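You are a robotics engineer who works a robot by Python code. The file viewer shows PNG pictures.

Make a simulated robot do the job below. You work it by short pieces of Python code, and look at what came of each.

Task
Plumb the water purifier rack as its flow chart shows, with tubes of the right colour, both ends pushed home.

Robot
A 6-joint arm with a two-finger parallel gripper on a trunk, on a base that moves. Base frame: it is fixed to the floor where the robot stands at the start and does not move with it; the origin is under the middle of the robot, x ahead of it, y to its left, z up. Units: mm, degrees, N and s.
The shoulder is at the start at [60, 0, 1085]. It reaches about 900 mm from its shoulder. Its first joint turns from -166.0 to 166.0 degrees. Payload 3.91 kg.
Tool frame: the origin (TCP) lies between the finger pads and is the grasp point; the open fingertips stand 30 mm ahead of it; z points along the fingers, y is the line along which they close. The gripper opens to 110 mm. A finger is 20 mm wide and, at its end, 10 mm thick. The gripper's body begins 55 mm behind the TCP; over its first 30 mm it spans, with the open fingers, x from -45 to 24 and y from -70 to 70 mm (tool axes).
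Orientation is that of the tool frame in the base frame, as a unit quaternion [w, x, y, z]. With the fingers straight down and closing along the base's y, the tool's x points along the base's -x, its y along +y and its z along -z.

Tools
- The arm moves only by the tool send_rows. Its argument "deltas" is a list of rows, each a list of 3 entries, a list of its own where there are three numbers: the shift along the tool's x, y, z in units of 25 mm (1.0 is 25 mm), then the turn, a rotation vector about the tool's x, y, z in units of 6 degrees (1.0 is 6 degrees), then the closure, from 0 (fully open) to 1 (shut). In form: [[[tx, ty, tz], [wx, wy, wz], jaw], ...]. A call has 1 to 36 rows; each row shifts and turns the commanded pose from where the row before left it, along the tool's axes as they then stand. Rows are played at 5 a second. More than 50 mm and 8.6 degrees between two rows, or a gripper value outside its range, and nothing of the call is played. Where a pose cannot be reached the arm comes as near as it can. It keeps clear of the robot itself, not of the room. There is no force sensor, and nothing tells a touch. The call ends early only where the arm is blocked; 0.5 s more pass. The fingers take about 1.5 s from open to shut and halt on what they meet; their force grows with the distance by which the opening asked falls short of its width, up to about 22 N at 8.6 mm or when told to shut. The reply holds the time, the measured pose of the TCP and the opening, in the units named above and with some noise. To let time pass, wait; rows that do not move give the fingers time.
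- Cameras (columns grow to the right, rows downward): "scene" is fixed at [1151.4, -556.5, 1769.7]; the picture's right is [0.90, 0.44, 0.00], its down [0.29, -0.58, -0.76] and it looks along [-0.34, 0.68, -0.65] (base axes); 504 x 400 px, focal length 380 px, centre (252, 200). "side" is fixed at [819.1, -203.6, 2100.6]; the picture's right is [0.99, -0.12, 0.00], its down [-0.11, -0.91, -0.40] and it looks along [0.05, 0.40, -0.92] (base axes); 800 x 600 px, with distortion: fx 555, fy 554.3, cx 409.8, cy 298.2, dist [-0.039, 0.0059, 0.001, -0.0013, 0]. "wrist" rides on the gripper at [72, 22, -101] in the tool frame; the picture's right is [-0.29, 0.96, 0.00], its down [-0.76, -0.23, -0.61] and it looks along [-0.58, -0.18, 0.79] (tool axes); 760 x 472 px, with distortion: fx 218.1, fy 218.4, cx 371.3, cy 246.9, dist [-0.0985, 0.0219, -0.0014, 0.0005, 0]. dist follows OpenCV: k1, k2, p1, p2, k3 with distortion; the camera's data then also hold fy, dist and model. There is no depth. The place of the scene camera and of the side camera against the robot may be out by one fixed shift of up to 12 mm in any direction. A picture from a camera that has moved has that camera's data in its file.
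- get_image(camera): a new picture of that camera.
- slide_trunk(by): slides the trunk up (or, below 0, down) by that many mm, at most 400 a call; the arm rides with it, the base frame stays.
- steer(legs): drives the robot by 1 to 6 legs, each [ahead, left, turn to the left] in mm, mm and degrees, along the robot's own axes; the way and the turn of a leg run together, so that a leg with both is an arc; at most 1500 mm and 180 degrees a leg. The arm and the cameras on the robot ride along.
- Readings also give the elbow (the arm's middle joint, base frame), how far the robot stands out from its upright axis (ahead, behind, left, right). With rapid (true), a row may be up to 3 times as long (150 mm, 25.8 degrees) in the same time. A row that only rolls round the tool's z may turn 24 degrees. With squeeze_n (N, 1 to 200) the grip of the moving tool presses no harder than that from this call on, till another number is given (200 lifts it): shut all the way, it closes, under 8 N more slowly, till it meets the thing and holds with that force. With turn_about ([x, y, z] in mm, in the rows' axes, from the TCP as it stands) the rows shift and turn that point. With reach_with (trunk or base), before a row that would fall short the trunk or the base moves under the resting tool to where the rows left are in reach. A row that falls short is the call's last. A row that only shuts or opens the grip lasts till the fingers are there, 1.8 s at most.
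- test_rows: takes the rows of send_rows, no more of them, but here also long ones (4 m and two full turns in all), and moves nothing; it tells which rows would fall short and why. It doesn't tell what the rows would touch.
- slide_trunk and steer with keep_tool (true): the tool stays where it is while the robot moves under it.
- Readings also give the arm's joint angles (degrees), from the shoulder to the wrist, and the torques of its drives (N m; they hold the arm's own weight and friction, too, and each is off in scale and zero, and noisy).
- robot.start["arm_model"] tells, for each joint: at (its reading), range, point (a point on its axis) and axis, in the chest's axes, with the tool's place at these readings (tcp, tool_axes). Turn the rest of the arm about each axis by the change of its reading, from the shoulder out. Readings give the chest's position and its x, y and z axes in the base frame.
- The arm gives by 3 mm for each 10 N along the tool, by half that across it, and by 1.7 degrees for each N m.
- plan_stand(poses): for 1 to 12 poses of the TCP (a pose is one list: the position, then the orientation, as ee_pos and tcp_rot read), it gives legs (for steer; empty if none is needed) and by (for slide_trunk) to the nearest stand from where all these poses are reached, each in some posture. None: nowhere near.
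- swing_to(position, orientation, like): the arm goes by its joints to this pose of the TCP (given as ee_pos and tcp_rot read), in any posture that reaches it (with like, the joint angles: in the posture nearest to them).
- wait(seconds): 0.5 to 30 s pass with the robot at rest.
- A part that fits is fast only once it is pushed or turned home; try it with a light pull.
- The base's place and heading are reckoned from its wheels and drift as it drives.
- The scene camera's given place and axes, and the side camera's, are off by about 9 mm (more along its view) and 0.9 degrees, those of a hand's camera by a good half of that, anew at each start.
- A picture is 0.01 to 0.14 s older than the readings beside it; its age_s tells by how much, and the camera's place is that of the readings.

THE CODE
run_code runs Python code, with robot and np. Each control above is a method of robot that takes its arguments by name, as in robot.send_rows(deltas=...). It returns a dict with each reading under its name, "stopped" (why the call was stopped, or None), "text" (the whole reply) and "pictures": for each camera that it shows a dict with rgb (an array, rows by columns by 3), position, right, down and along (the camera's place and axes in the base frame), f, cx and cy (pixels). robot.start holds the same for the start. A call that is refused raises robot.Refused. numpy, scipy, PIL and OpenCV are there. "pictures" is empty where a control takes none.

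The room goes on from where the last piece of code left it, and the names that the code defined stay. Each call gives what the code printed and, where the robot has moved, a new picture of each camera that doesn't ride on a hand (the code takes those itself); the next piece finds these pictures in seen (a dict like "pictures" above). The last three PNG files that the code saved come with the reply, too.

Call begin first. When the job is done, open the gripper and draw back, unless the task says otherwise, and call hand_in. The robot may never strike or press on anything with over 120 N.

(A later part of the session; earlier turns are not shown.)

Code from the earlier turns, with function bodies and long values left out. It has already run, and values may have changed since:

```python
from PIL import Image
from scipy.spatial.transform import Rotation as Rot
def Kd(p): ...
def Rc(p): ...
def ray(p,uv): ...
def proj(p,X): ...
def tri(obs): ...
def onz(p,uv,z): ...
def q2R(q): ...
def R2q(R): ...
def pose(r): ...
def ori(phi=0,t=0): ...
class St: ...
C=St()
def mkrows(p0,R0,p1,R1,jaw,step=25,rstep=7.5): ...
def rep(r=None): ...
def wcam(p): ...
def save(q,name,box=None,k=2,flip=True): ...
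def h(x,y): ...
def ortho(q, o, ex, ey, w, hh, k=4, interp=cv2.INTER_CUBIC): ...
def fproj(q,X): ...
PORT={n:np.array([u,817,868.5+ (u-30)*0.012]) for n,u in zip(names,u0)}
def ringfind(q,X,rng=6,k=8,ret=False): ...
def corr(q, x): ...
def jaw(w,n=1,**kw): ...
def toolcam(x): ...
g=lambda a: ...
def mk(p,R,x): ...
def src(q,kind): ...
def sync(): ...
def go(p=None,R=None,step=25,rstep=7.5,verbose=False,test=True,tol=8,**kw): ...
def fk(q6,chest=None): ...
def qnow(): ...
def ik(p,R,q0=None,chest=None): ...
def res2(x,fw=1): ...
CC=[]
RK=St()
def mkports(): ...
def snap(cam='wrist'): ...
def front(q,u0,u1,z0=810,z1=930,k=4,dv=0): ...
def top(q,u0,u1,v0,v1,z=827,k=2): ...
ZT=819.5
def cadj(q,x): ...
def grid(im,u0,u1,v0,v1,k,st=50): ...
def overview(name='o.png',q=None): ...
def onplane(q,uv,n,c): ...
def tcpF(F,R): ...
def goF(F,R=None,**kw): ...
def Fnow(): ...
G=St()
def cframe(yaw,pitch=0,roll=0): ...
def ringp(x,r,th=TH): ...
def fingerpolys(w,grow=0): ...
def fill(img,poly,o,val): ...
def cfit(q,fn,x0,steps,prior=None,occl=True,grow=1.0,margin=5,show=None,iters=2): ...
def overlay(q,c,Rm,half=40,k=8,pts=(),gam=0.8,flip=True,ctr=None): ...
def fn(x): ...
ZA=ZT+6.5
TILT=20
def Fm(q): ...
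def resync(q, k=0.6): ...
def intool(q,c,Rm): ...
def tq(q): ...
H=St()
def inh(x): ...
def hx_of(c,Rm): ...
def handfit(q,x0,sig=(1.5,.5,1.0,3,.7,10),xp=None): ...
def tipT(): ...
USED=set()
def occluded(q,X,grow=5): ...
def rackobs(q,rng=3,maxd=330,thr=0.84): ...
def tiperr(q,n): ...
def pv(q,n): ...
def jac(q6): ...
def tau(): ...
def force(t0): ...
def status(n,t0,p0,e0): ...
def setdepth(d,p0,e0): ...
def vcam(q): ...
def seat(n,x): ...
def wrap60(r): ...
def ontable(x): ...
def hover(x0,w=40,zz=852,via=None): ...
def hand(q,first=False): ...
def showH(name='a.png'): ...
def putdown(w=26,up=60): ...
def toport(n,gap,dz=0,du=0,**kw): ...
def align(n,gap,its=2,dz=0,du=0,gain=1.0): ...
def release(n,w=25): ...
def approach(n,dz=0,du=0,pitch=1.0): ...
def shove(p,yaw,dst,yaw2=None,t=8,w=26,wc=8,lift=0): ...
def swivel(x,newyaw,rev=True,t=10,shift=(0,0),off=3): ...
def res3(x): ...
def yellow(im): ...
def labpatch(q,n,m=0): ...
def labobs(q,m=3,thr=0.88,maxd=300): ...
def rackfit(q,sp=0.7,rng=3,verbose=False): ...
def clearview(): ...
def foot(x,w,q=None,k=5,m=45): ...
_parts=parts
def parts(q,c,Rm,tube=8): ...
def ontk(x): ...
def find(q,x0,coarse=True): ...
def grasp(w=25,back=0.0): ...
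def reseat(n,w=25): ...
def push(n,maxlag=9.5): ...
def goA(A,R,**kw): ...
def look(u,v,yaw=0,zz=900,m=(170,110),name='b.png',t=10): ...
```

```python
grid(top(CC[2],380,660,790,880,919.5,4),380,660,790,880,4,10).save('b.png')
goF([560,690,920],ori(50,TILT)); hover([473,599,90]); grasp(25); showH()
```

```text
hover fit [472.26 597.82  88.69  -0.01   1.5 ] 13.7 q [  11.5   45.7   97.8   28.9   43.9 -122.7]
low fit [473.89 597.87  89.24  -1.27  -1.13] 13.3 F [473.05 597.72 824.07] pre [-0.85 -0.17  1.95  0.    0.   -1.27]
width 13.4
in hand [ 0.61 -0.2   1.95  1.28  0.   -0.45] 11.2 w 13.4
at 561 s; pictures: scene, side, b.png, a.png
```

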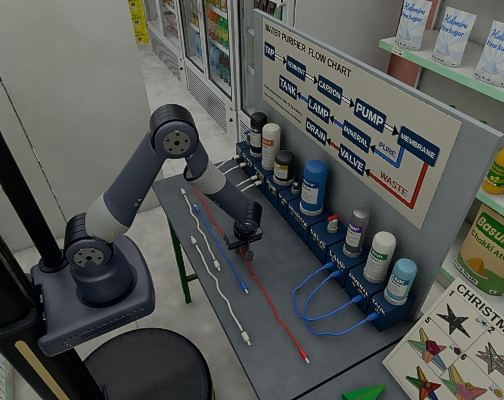

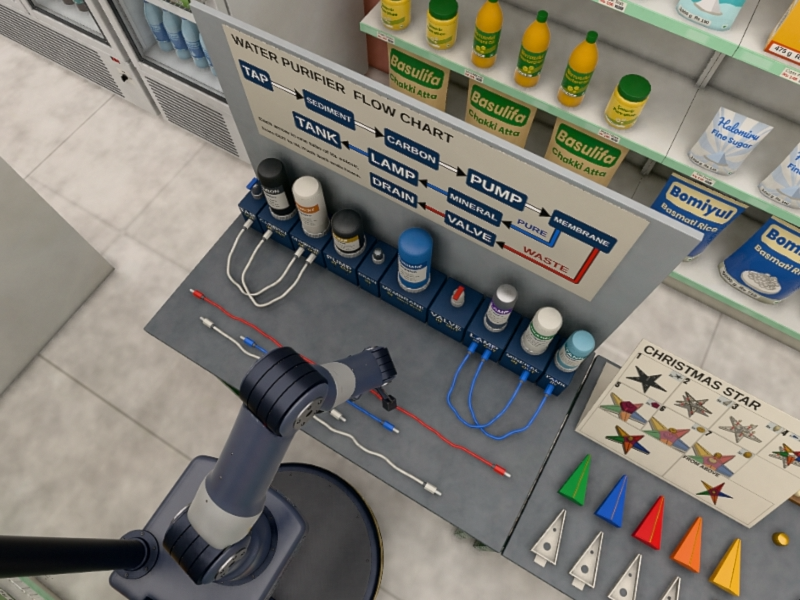

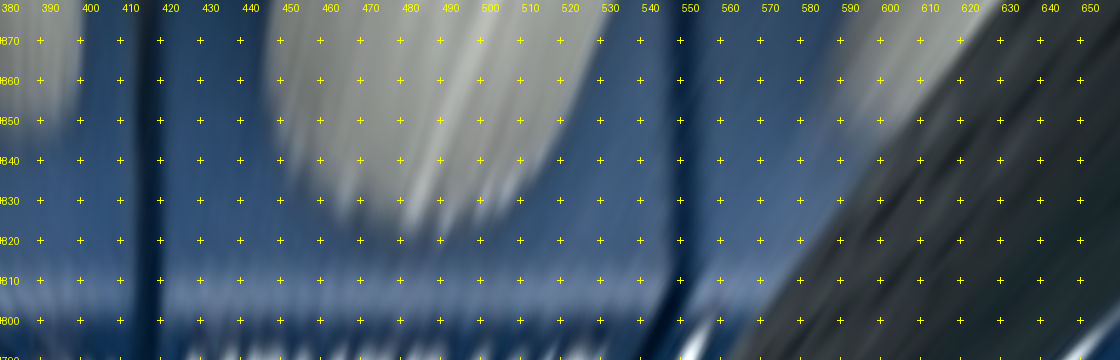

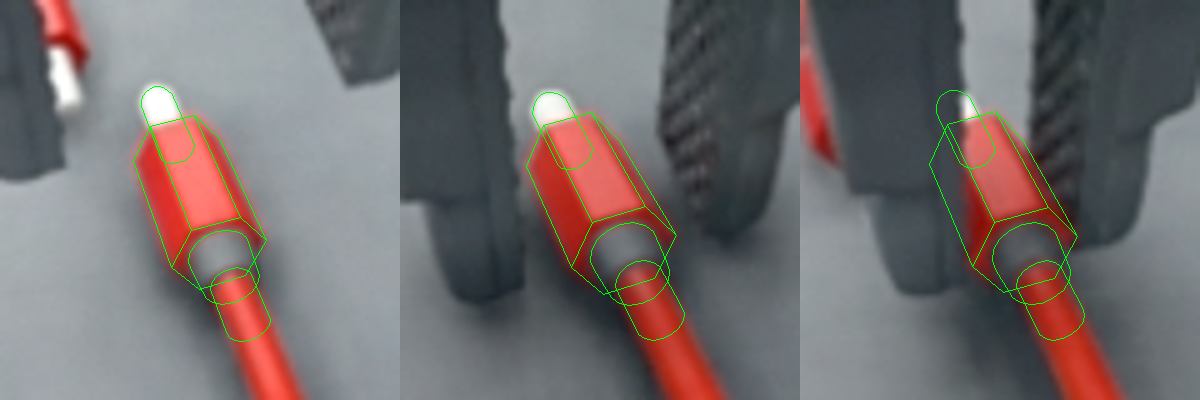

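```python
goF([475,660,865],ori(75,TILT),step=12); goF([484,745,885],ori(35,TILT),step=12,rstep=5)
approach('MEM_W')
if push('MEM_W'): release('MEM_W')
showH(); overview()
```

```text
in hand [ 0.36 -0.2   1.95  1.76  0.   -0.9 ] 11.3 w 13.4
rackfit 13 [0.07 0.42 0.39] res px 0.16
ready MEM_W [-0.47 -3.31 -0.25]
0:-0.2/0N 3:1.7/-0N 4:4.1/1N 7:5.2/5N 10:8.6/4N 13:9.7/8N 15:10.3/12N 17:11.1/15N 18:13.7/13N 20:14.8/13N 21:15.6/16N 23:15.6/22N | side [ 0.41 -0.01] F [-1. 22. -3.]
in hand [ 0.11 -0.2   1.95  0.95  0.   -1.18] 11.5 w 13.4
home slip [-0.25 -0.05]
pull/push 13:15.5/-6N 19:15.5/6N 22:15.6/16N 16:15.6/4N
seat gap, roll [ 0.34 -1.91] 10.0
at 590 s; pictures: scene, side, a.png, o.png
```

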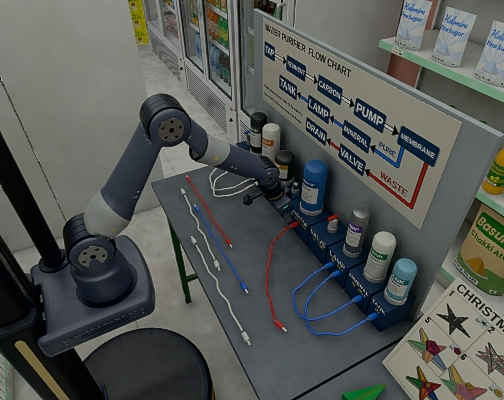

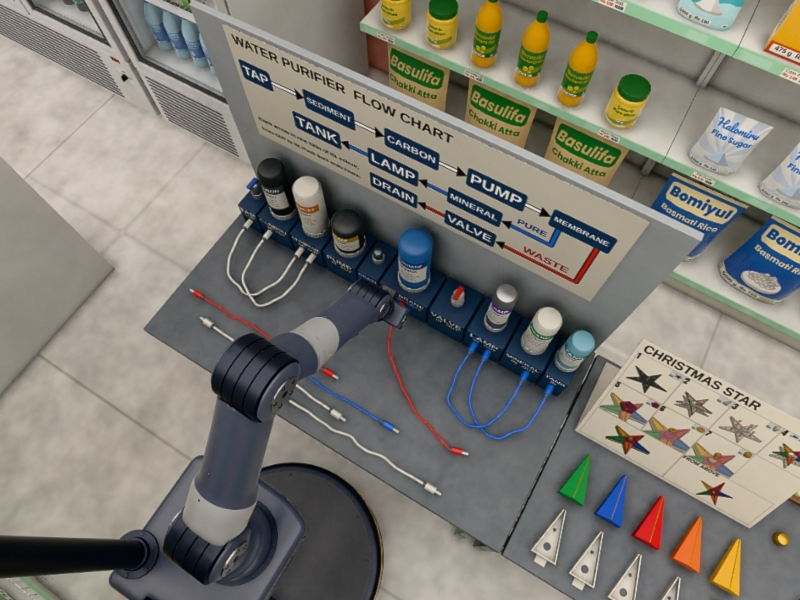

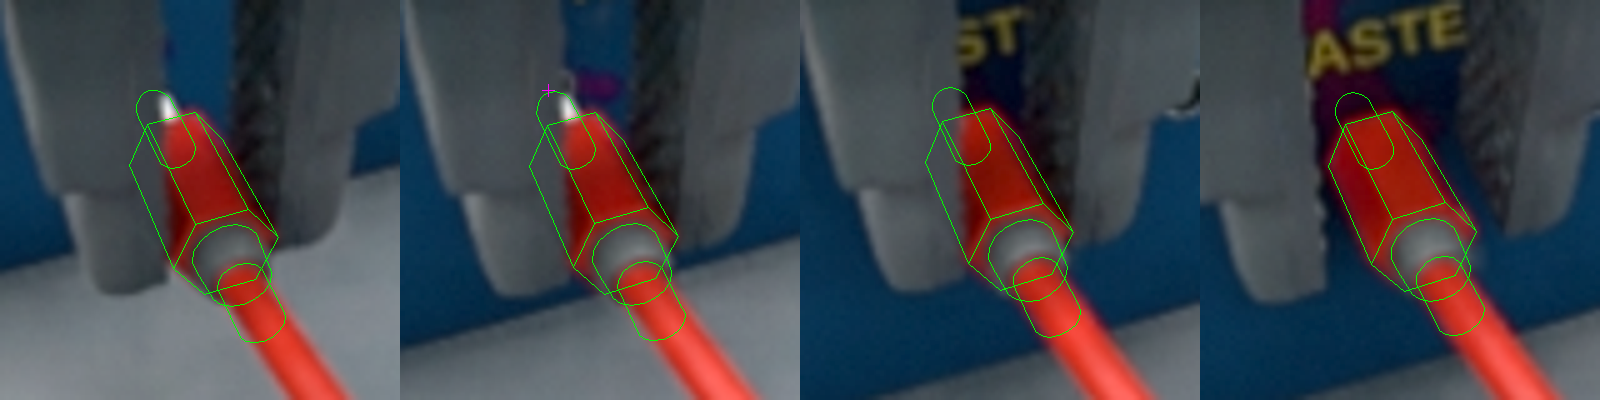

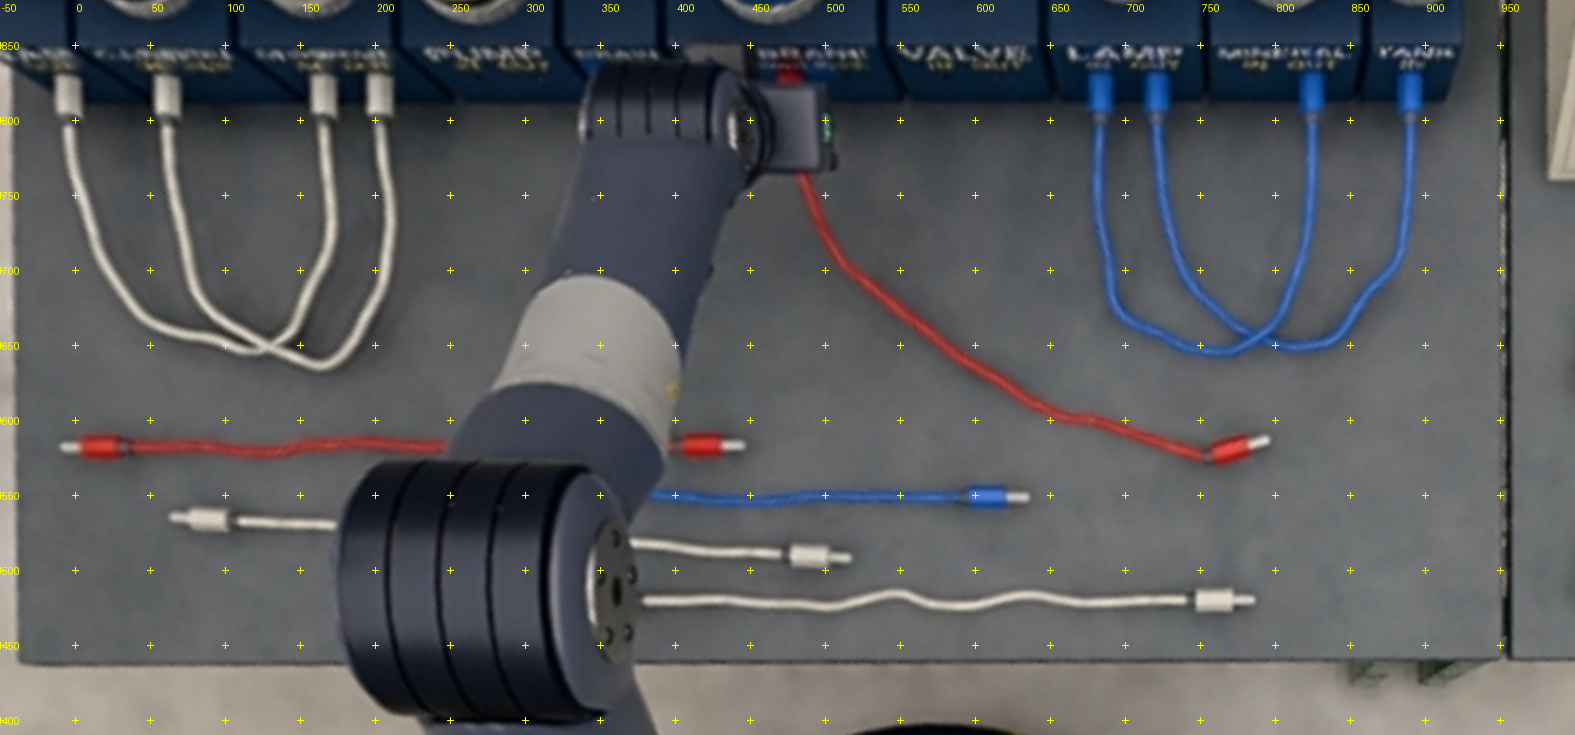

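```python
goF([640,660,920],ori(-50,TILT)); hover([766,581,-76,0,-32]); grasp(25)
goF([730,610,875],ori(-60,TILT),step=12,rstep=5); goF([650,670,890],ori(-35,TILT),step=12,rstep=5); goF([595,740,890],ori(-10,TILT),step=12,rstep=5)
approach('VAL_I')
if push('VAL_I'): release('VAL_I')
showH(); goF([700,720,940],ori(-20,15)); overview()
```

```text
hover fit [765.09 580.21 -74.51   0.18 -38.19] 13.9 q [ 30.7  46.3  95.8 -32.2  27.5  73.9]
low fit [766.09 580.49 -74.29   0.33 -37.81] 16.0 F [765.44 580.3  824.75] pre [ 0.68 -0.01  1.58  0.    0.    0.33]
width 13.8
in hand [ 1.03 -0.2   1.58  0.02  0.    0.71] 21.9 w 13.8
in hand [ 0.43 -0.2   1.58  2.67  0.   -0.26] 11.5 w 13.8
rackfit 10 [ 1.78 -0.42 -0.24] res px 0.15
ready VAL_I [-0.08 -4.27  0.29]
0:0.9/-0N 2:2.4/0N 5:3.7/2N 7:5.0/5N 10:8.1/4N 13:9.4/8N 15:10.2/13N 17:10.8/16N 18:13.4/13N 20:15.0/13N 22:15.0/18N | side [0.28 0.14] F [-2. 18. -2.]
in hand [-0.4  -0.2   1.58  0.28  0.   -0.97] 12.8 w 13.8
home slip [-0.83 -0.72]
pull/push 12:14.9/-10N 18:14.9/8N 21:14.9/14N 16:15.0/4N
seat gap, roll [ 0.5  -1.59] 12.1
at 632 s; pictures: scene, side, a.png, o.png
```

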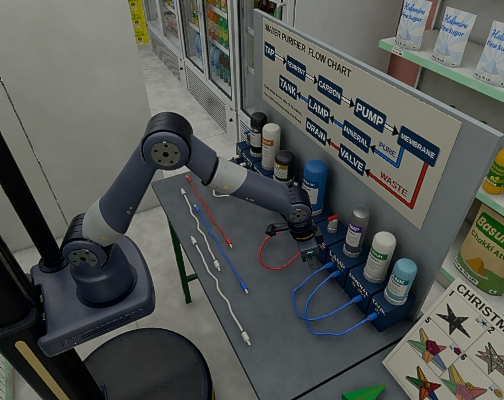

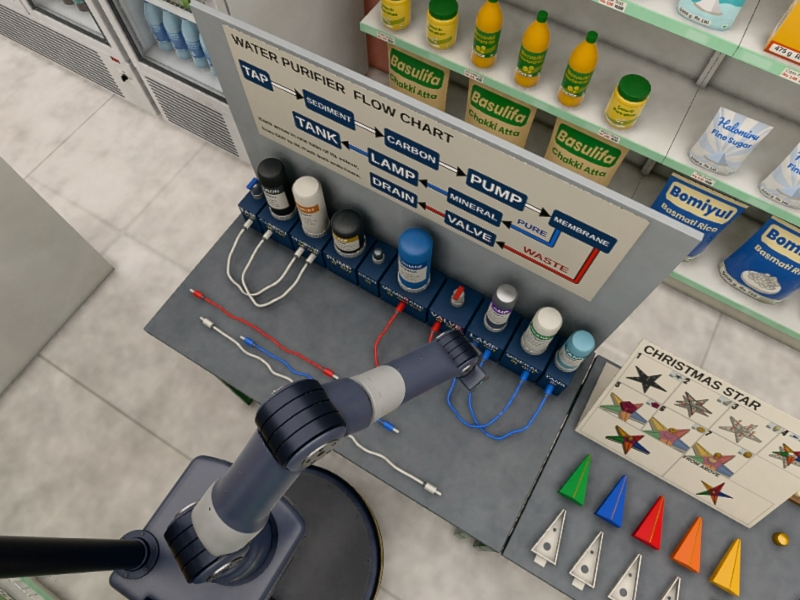

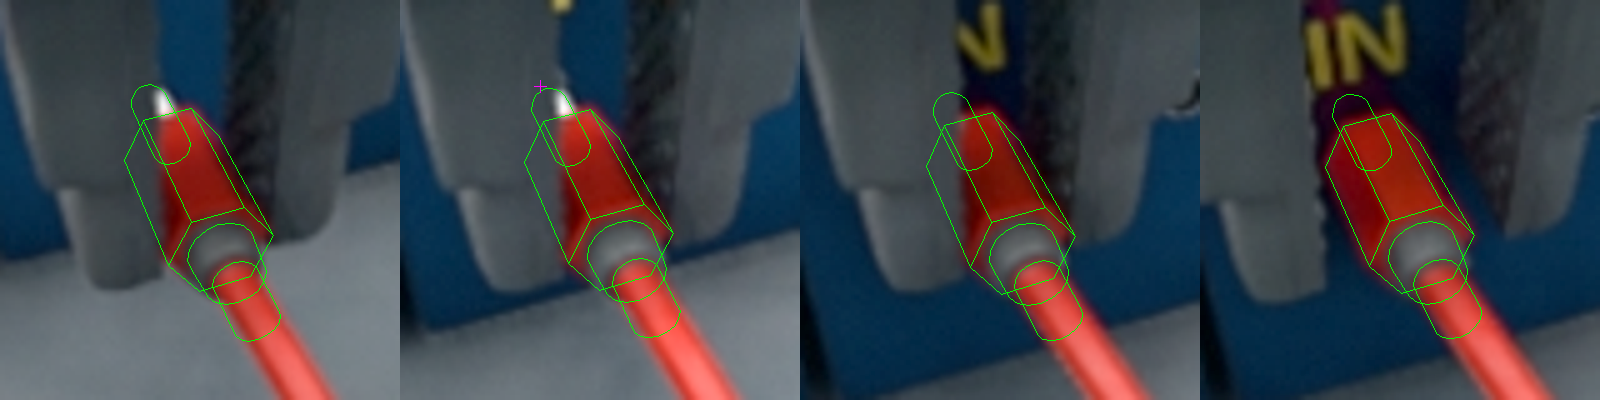

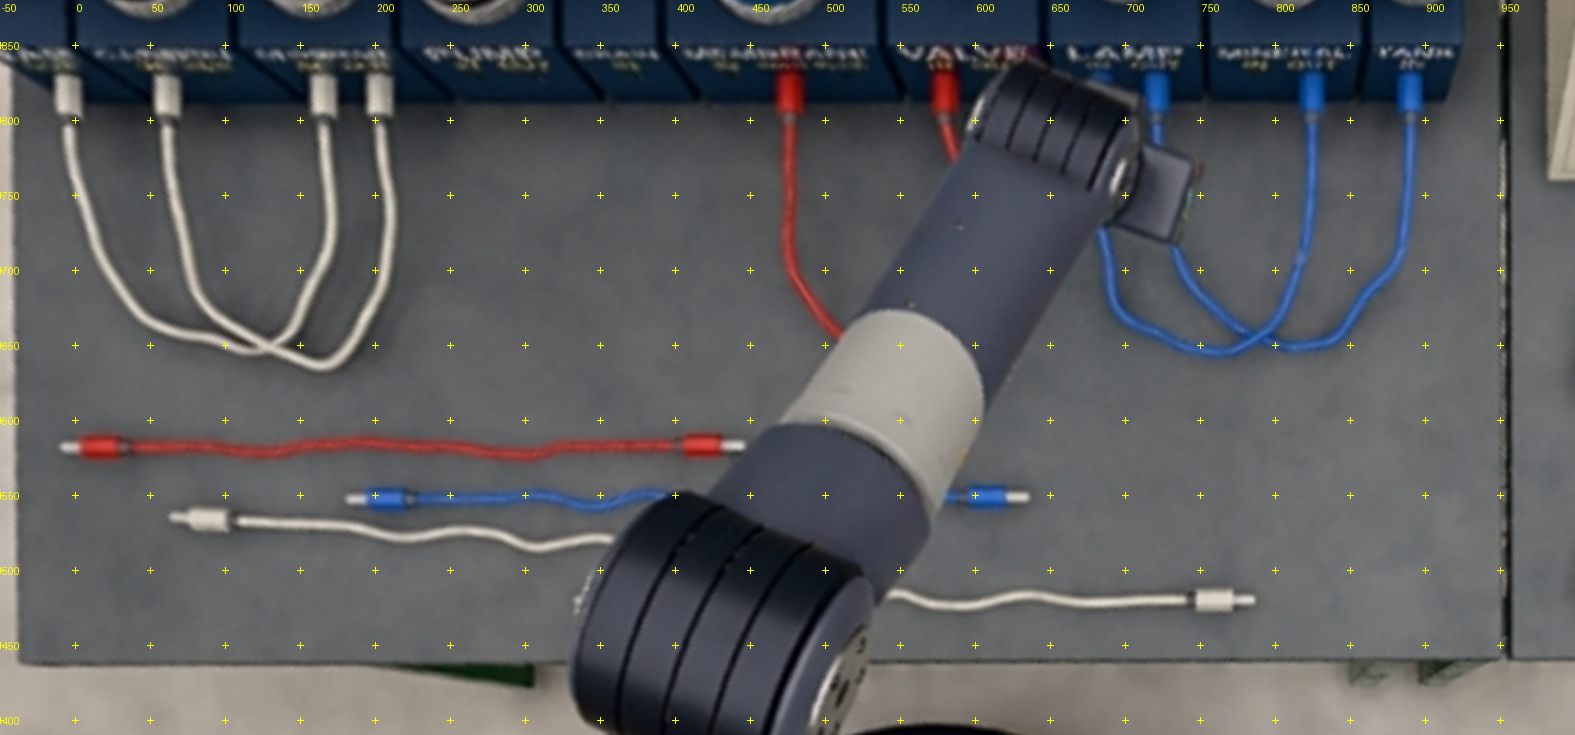

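```python
def approach(n,dz=0,du=0,pitch=1.0,g0=25):
    if pitch is not None: H.x[3]=pitch
    toport(n,g0,dz=25,step=12,rstep=5); toport(n,g0,step=8); go(); q=snap(); resync(q); hand(q)
    if pitch is not None and -2<H.x[3]<7: H.x[3]=pitch
    toport(n,10,step=6); align(n,10,1,dz,du); align(n,4,1,dz,du); align(n,4,2,dz,du,0.6)
    go(); q=rackfit(snap(),verbose=True); e=tiperr(q,n); print('ready',n,e); H.e0=e; H.qr=q; H.im.append(overlay(tq(q),*inh(H.x),k=5,pts=[q['Rv'].T@(PORT[n]-q['Pv'])]))
goF([520,640,920],ori(-70,TILT)); hover([418,583,-90]); grasp(25)
goF([415,660,870],ori(-80,TILT),step=12); goF([440,735,900],ori(-75,TILT),step=12); goF([600,745,905],ori(-55,TILT),step=12,rstep=5)
approach('VAL_O',g0=15); showH(); save(H.qr,'b.png',k=1.5)
```

```text
hover fit [416.51 582.61 -90.13  -0.97   4.48] 19.4 q [-18.4  45.7  97.5 -26.1  46.8 128.9]
low fit [417.89 582.74 -89.42  -2.51   0.79] 17.6 F [417.44 583.24 824.22] pre [ 0.45 -0.51  1.92  0.    0.   -2.51]
width 13.5
in hand [ 0.42 -0.2   1.92  0.18  0.   -1.18] 16.6 w 13.5
in hand [ 0.6  -0.2   1.92  4.4   0.   -2.74] 12.0 w 13.5
rackfit 12 [-0.12 -0.3   0.06] res px 0.19
ready VAL_O [ 0.14 -4.17  0.07]
at 657 s; pictures: scene, side, a.png, b.png
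```

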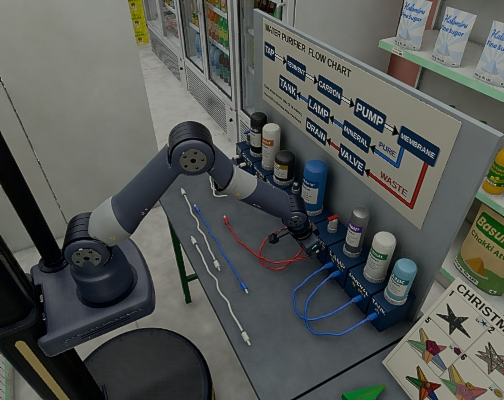

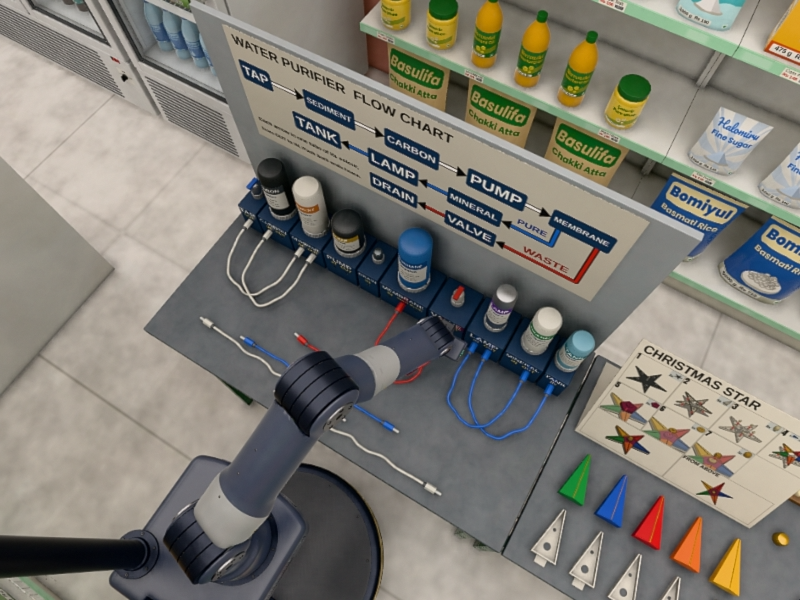

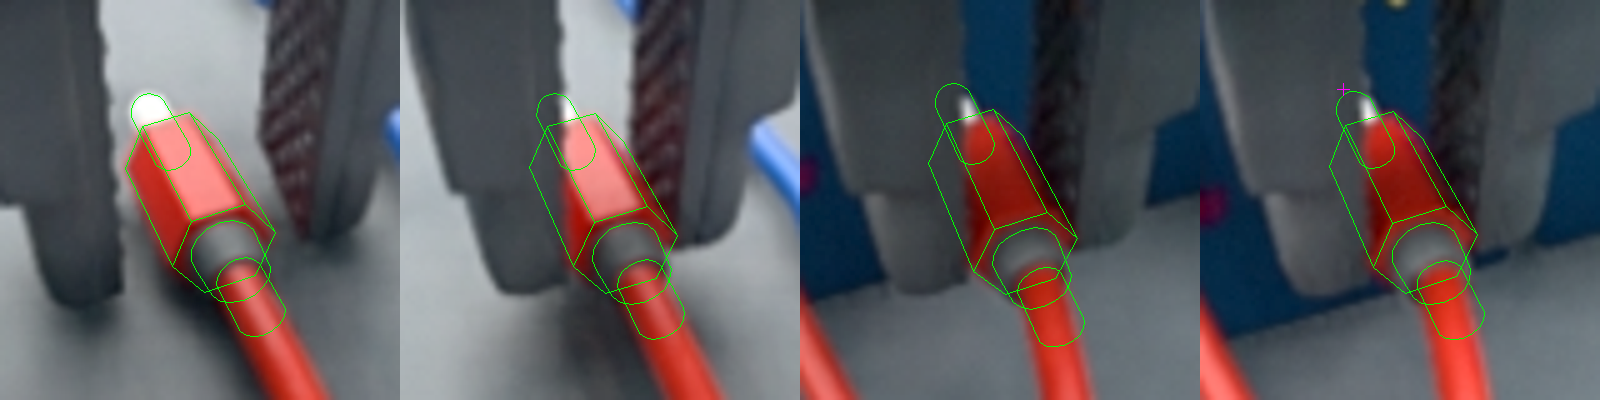

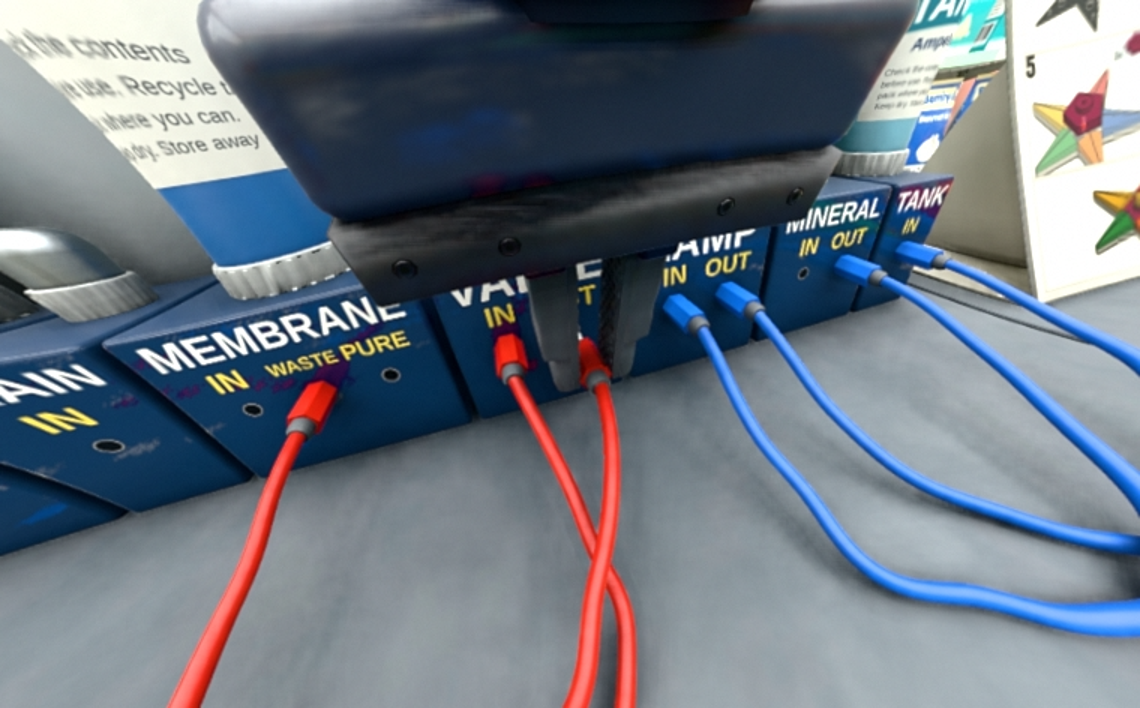

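```python
if push('VAL_O'): release('VAL_O')
showH(); goF([720,720,940],ori(-20,15)); overview()
```

```text
0:0.3/-0N 3:2.1/-0N 5:3.8/2N 7:5.4/6N 10:8.6/5N 13:9.4/8N 15:10.5/13N 17:13.2/13N 18:14.5/12N 20:15.2/13N 22:15.3/18N 23:15.3/22N | side [0.19 0.7 ] F [-0. 22. -4.]
in hand [ 0.85 -0.2   1.92  5.95  0.   -4.2 ] 12.0 w 13.5
home slip [0.25 4.95]
pull/push 13:15.2/-7N 18:15.1/8N 22:15.3/17N 16:15.2/4N
seat gap, roll [ 0.64 -4.6 ] 13.1
at 676 s; pictures: scene, side, a.png, o.png
```

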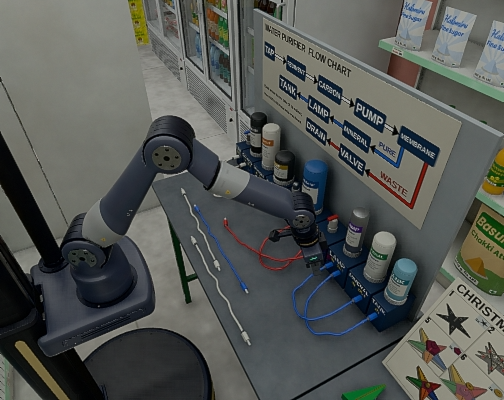

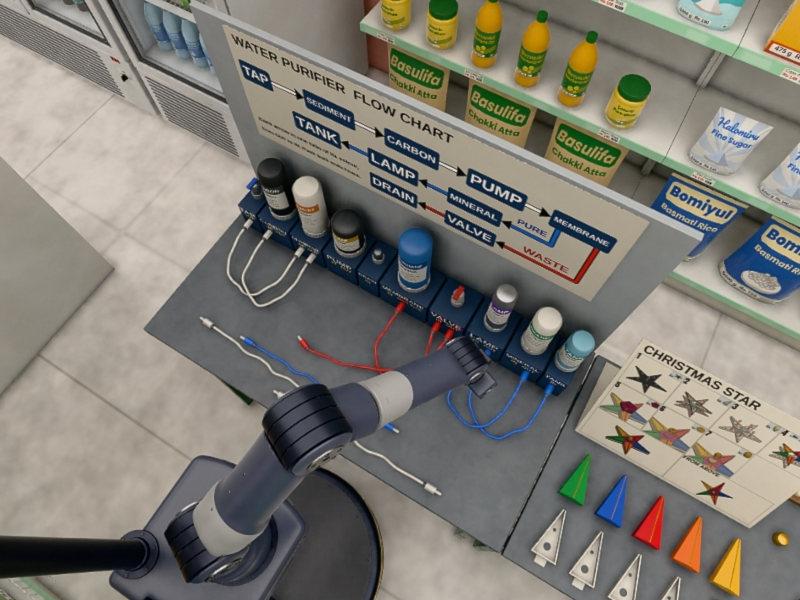

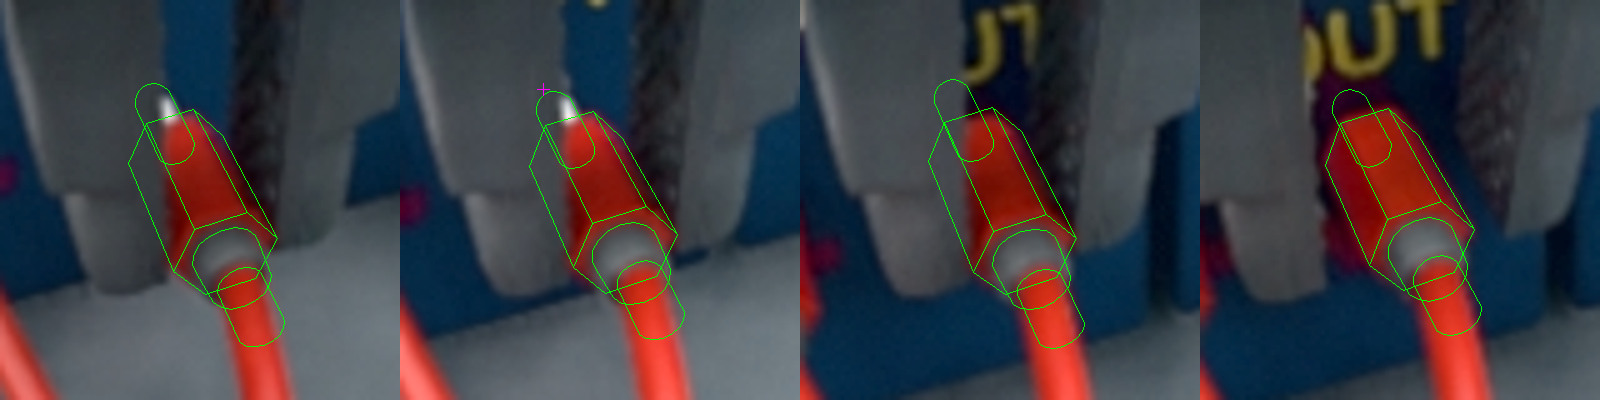

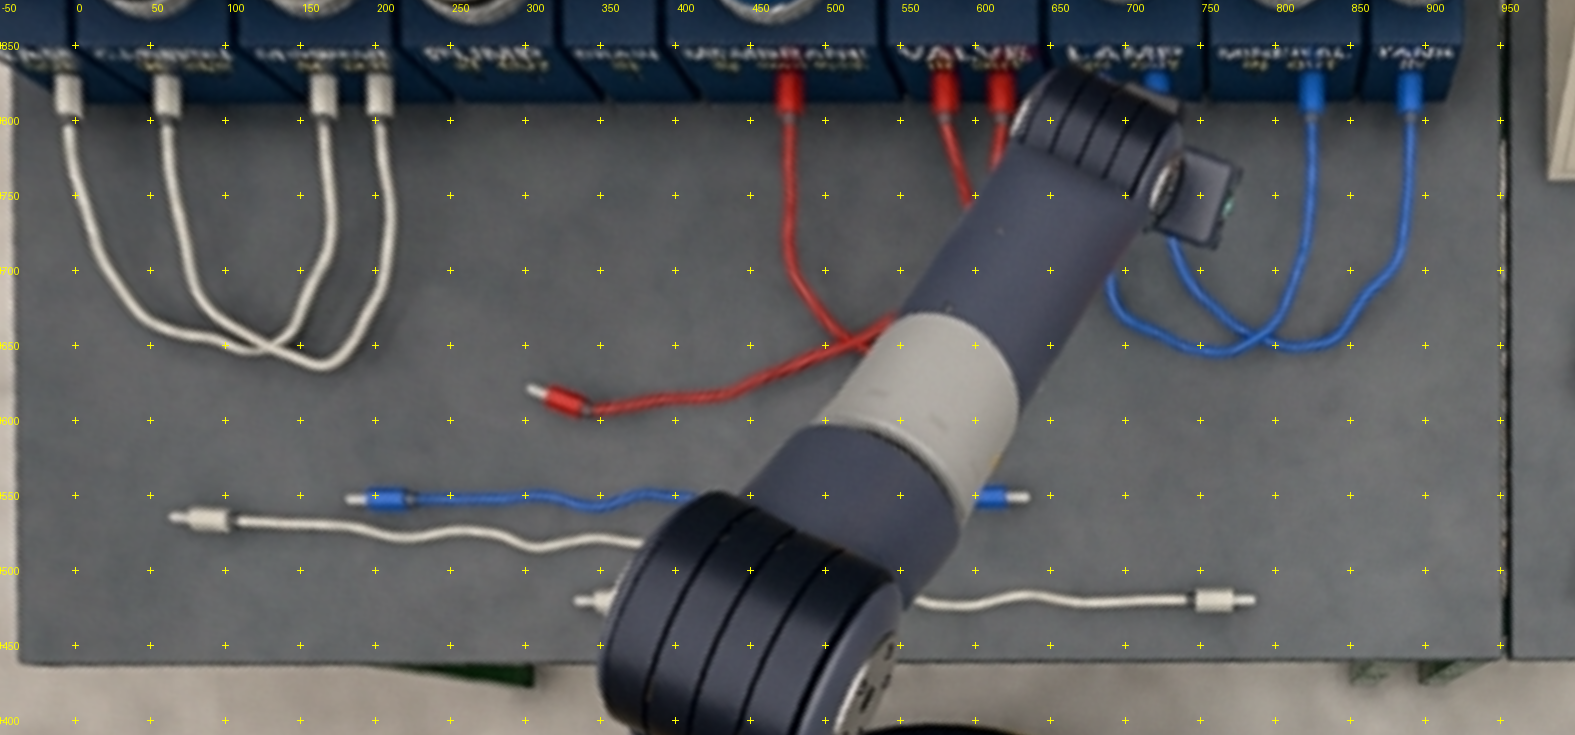

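```python
goF([450,680,930],ori(50,15)); hover([326,614,70,0,28]); grasp(25)
goF([345,670,875],ori(55,TILT),step=12,rstep=5); goF([380,745,885],ori(20,TILT),step=12,rstep=5)
approach('DRAIN',g0=20)
if push('DRAIN'): release('DRAIN')
showH(); goF([300,720,940],ori(20,15)); overview()
```

```text
hover fit [326.1  611.12  70.22  -0.74  35.94] 11.8 q [ -9.7  44.6 100.2  36.1  29.6 -90.2]
low fit [325.98 612.37  70.13  -2.48  33.7 ] 12.2 F [326.12 612.38 824.51] pre [ 0.13  0.06  1.77  0.    0.   -2.48]
width 13.6
in hand [-1.91 -0.2   1.77 -2.88  0.   -1.78] 15.7 w 13.6
in hand [-2.1  -0.2   1.77 -1.56  0.   -3.08] 17.9 w 13.6
rackfit 12 [ 0.78 -0.45  0.09] res px 0.13
ready DRAIN [ 0.19 -4.35 -0.14]
1:0.7/0N 2:2.0/2N 5:3.2/5N 7:5.9/5N 10:7.6/8N 13:8.9/13N 15:9.5/16N 17:13.5/12N 19:13.6/14N 20:13.7/21N 21:13.7/24N | side [0.42 0.13] F [-1. 24. -5.]
in hand [-4.53 -0.2   1.77 -8.63  0.   -4.9 ] 17.2 w 13.6
home slip [-2.43 -9.63]
at 710 s; pictures: scene, side, a.png, o.png
```

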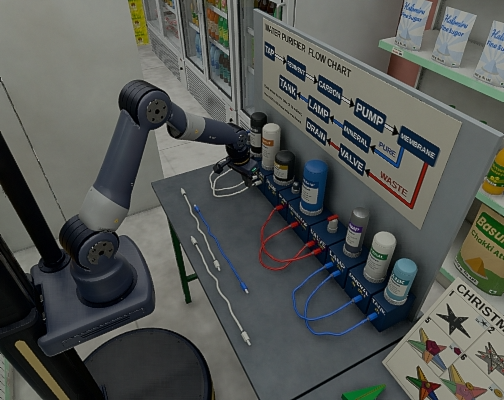

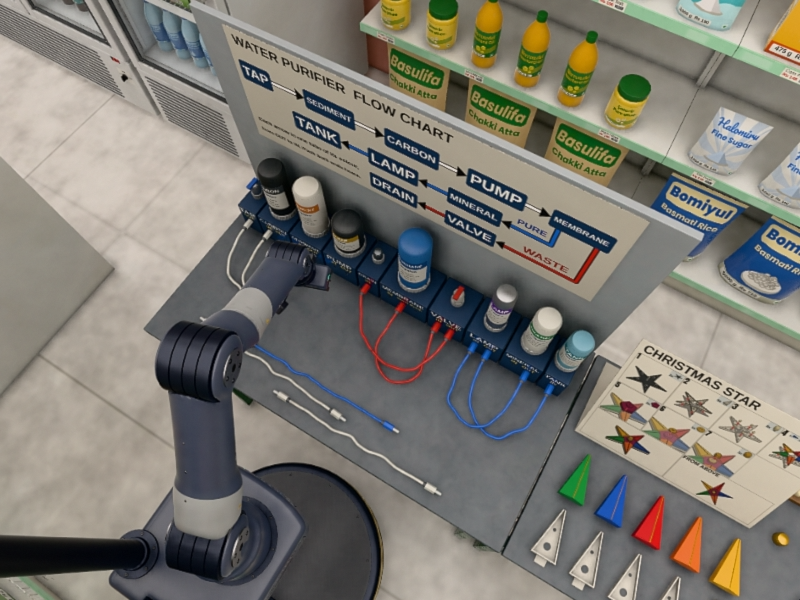

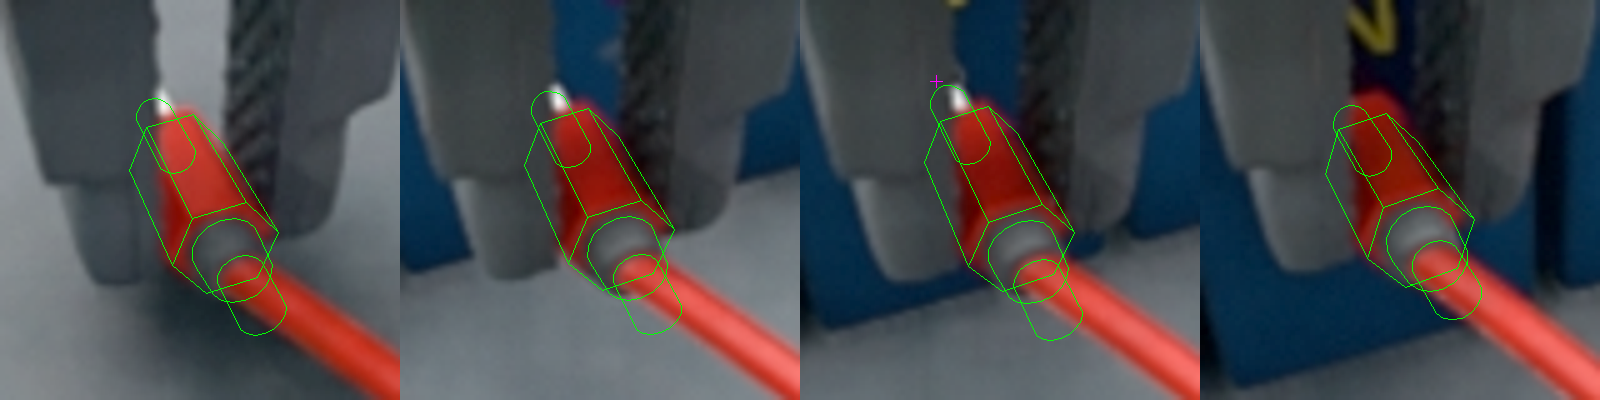

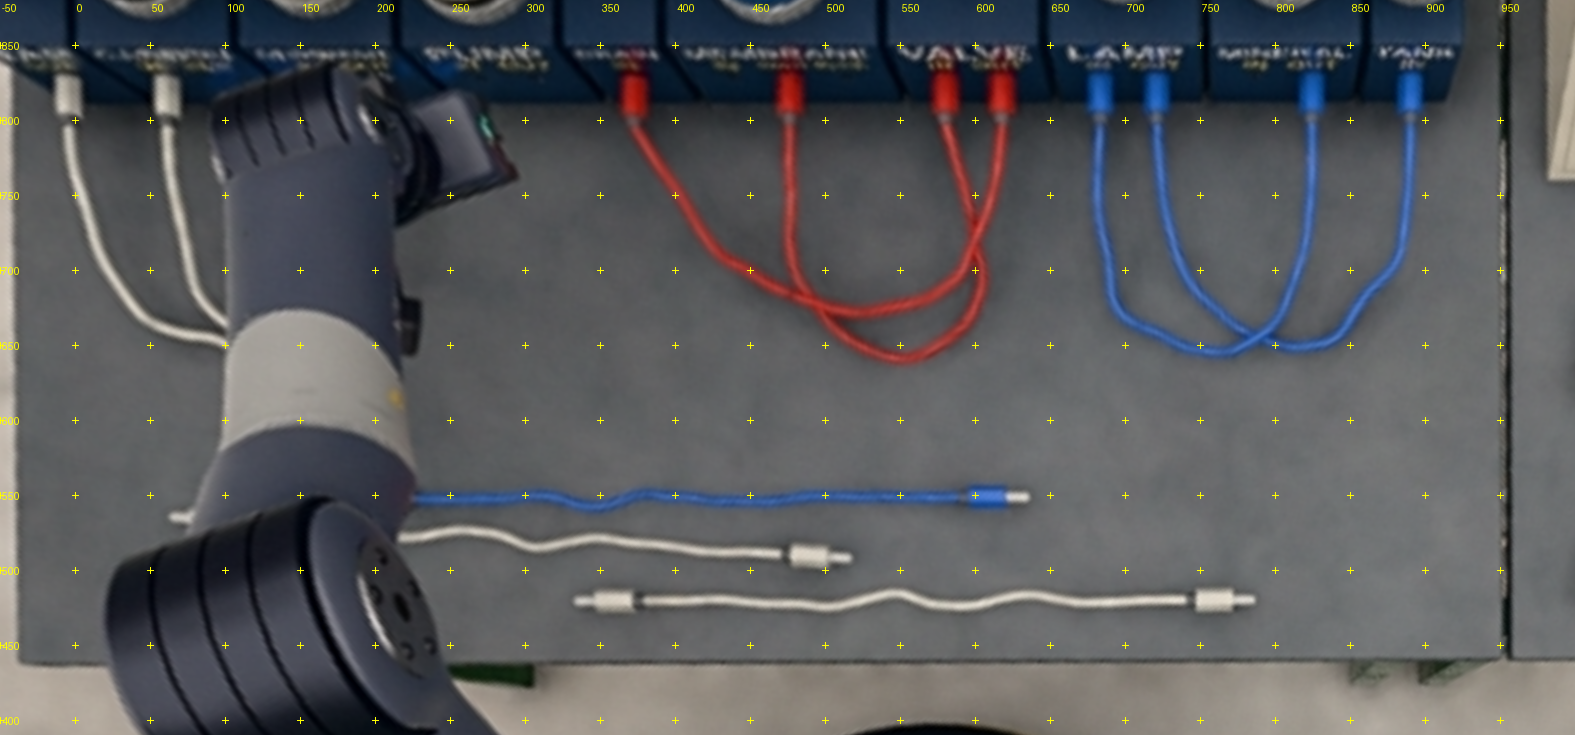

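```python
rep(); USED.add('DRAIN')
jaw(80); goF([386,735,905],ori(0,TILT)); goF([386,765,895]); go(); q=rackfit(snap(),verbose=True)
G.kink=30; x,rms=cfit(vcam(q),lambda x:seat('DRAIN',x),[0.5,0],[.4,3]); print(x,rms); 
Image.fromarray(overlay(vcam(q),*seat('DRAIN',x))).save('a.png'); G.kink=0; save(q,'b.png',k=1.5)
```

```text
t 710.3 pos [301.85 713.19 967.9 ] err [-0.8   0.48 -1.08] rot err [ 0.41 -0.15 -0.13] w 0.1 q [-17.3, 43.4, 0.0, 78.4, 0.2, 42.9, -1.6]
rackfit 8 [0.67 0.16 0.62] res px 0.1
[ 2.43 -3.47] 15.579406633763801
at 714 s; pictures: scene, side, a.png, b.png
```

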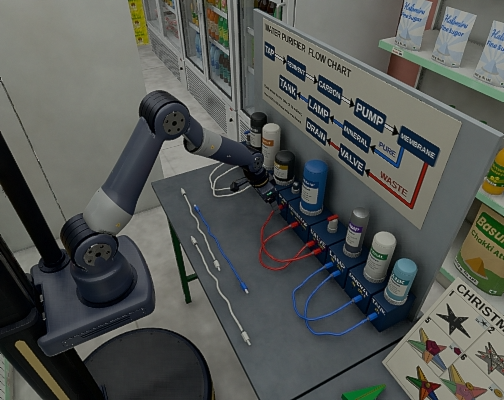

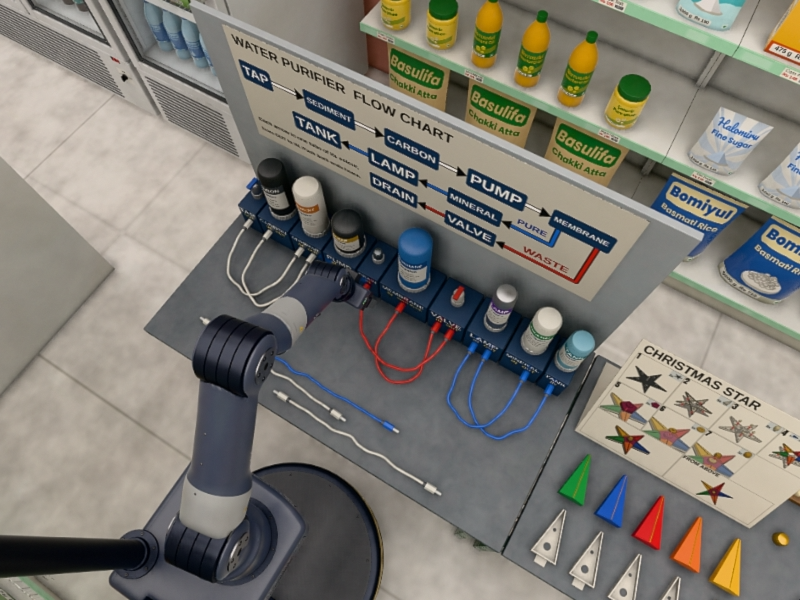

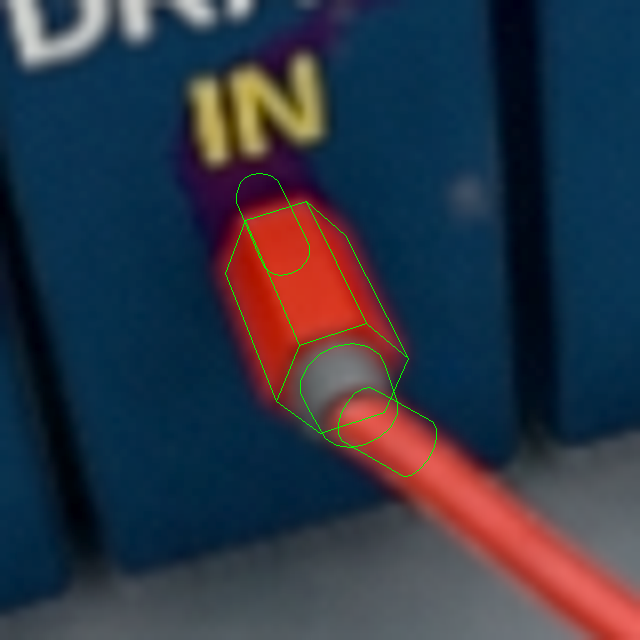

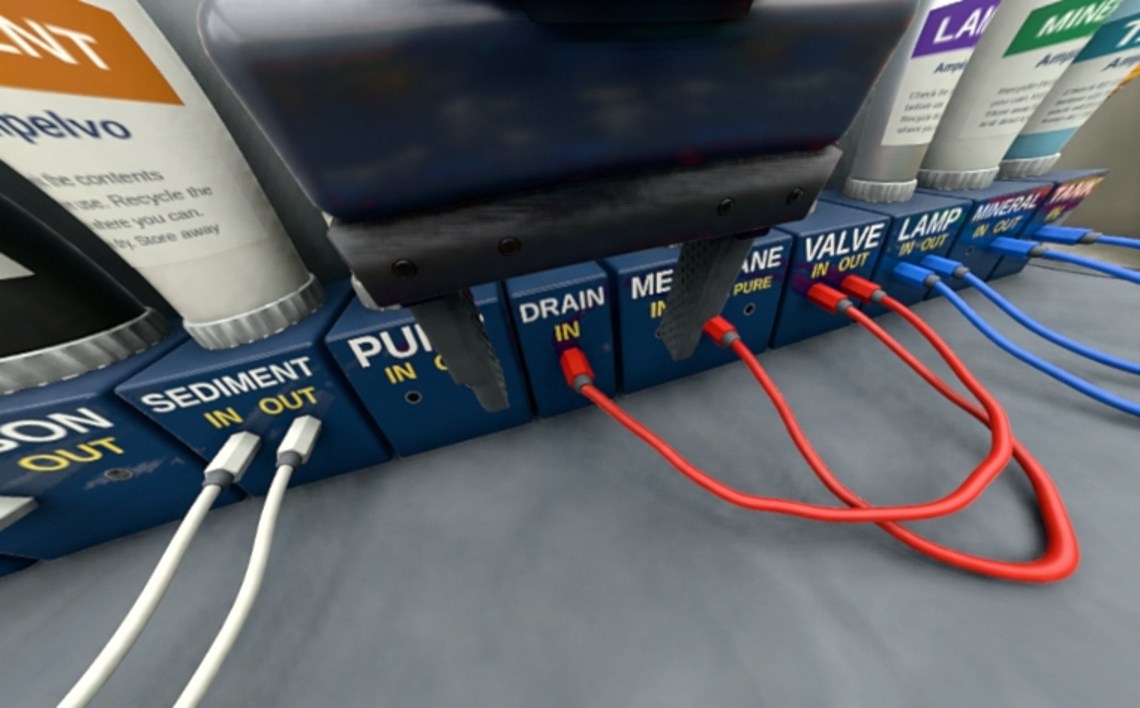

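```python
def reseat(n,w=25,pull=False):
    H.x=np.array([1.0,-0.2,1.9,0,0,0.]); H.im=[]
    R=ori(np.degrees(RK.a),TILT); p=PORT[n]+RK.n*14.3-R@tipT()
    jaw(w); go(p-R[:,2]*25+[0,-20,25],R); go(p-R[:,2]*25,step=12); go(); q=rackfit(snap()); resync(dict(P=q['Pv'],R=q['Rv']),0.9)
    go(p-R[:,2]*10,R,step=8); go(p,step=5); align(n,-14.3,1)
    go(); q=rackfit(snap()); x0,_=cfit(vcam(q),lambda x:seat(n,x),[1,0],[.4,3])
    t0=tau(); jaw(0); go(); q=rackfit(snap()); e0=tiperr(q,n); p0=C.p.copy(); log=[f'start {e0[1]:.1f} w {q["w"]}']
    def step(d):
        setdepth(e0[1]+d,p0,e0); q=rackfit(snap()); e=tiperr(q,n)[1]-e0[1]; F=force(t0); log.append(f'{d:.1f}:{e:.1f}/{F[1]:.0f}N'); return e,F
    for d in (2.5,4.5,6,7.2,8.5,10,11.5):
        e,F=step(d)
        if F[1]>21 or d-e>6.5: break
    if pull:
        step(e-2.7); step(e+3); step(e+6.5)
    step(e+0.7)
    print(n,'gap before',x0[0].round(2),' '.join(log)); release(n,w)
G.kink=30; reseat('DRAIN',pull=True); G.kink=0; showH()
def hand(q,first=False):
    if first:
        H.x=np.array([H.pre[0],-0.2,H.pre[2],0,0,H.pre[5]]); H.k=H.t[4] if len(H.t)>4 else 0.
        if q['w']<13.0:
            H.x[2]+=ZT+7.5-ontable(np.r_[H.t[:3],H.pre[5]])[0][2]; H.x[5]=30*np.sign(H.pre[5]+1e-6)
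    b=H.x.copy()
    def fn(y):
        G.kink=y[3]; return inh([y[0],b[1],b[2],y[1],0,y[2]])
    y0=np.r_[b[[0,3,5]],H.k]
    y,rms=cfit(tq(q),fn,y0,[.4,1.5,3,6],prior=lambda y:(y-y0)/[.6,.6,3,30]*1.5,grow=0.8,margin=4)
    H.x[[0,3,5]]=y[:3]; H.k=y[3]; print('in hand',H.x,'kink',round(H.k),round(rms,1),'w',q['w']); H.im.append(overlay(tq(q),*inh(H.x),k=5)); G.kink=0
def parts(q,c,Rm,tube=8):
    out=_parts(q,c,Rm,tube)
    if G.kink==0: return out
    neck=c-Rm[:,0]*(G.L/2+G.cl); Rk=Rm@Rot.from_rotvec([0,0,np.radians(G.kink)]).as_matrix()
    P=np.vstack([ringp(0,3.2),ringp(-tube,3.2)])@Rk.T+neck
    return [(l,fproj(q,P) if l==3 else p) for l,p in out]
def plug(n):
    if not push(n):
        showH(); raise RuntimeError('push not confirmed; still holding')
    G.kink=H.k; release(n); G.kink=0; showH()
```

```text
DRAIN gap before 2.89 start 14.8 w 13.7 2.5:0.0/5N 4.5:0.1/12N 6.0:1.1/13N 7.2:1.5/14N 8.5:1.6/18N -1.1:1.4/-9N 4.6:1.5/5N 8.1:1.6/15N 2.3:1.5/2N
seat gap, roll [ 0.67 -4.16] 11.5
at 733 s; pictures: scene, side, a.png
```

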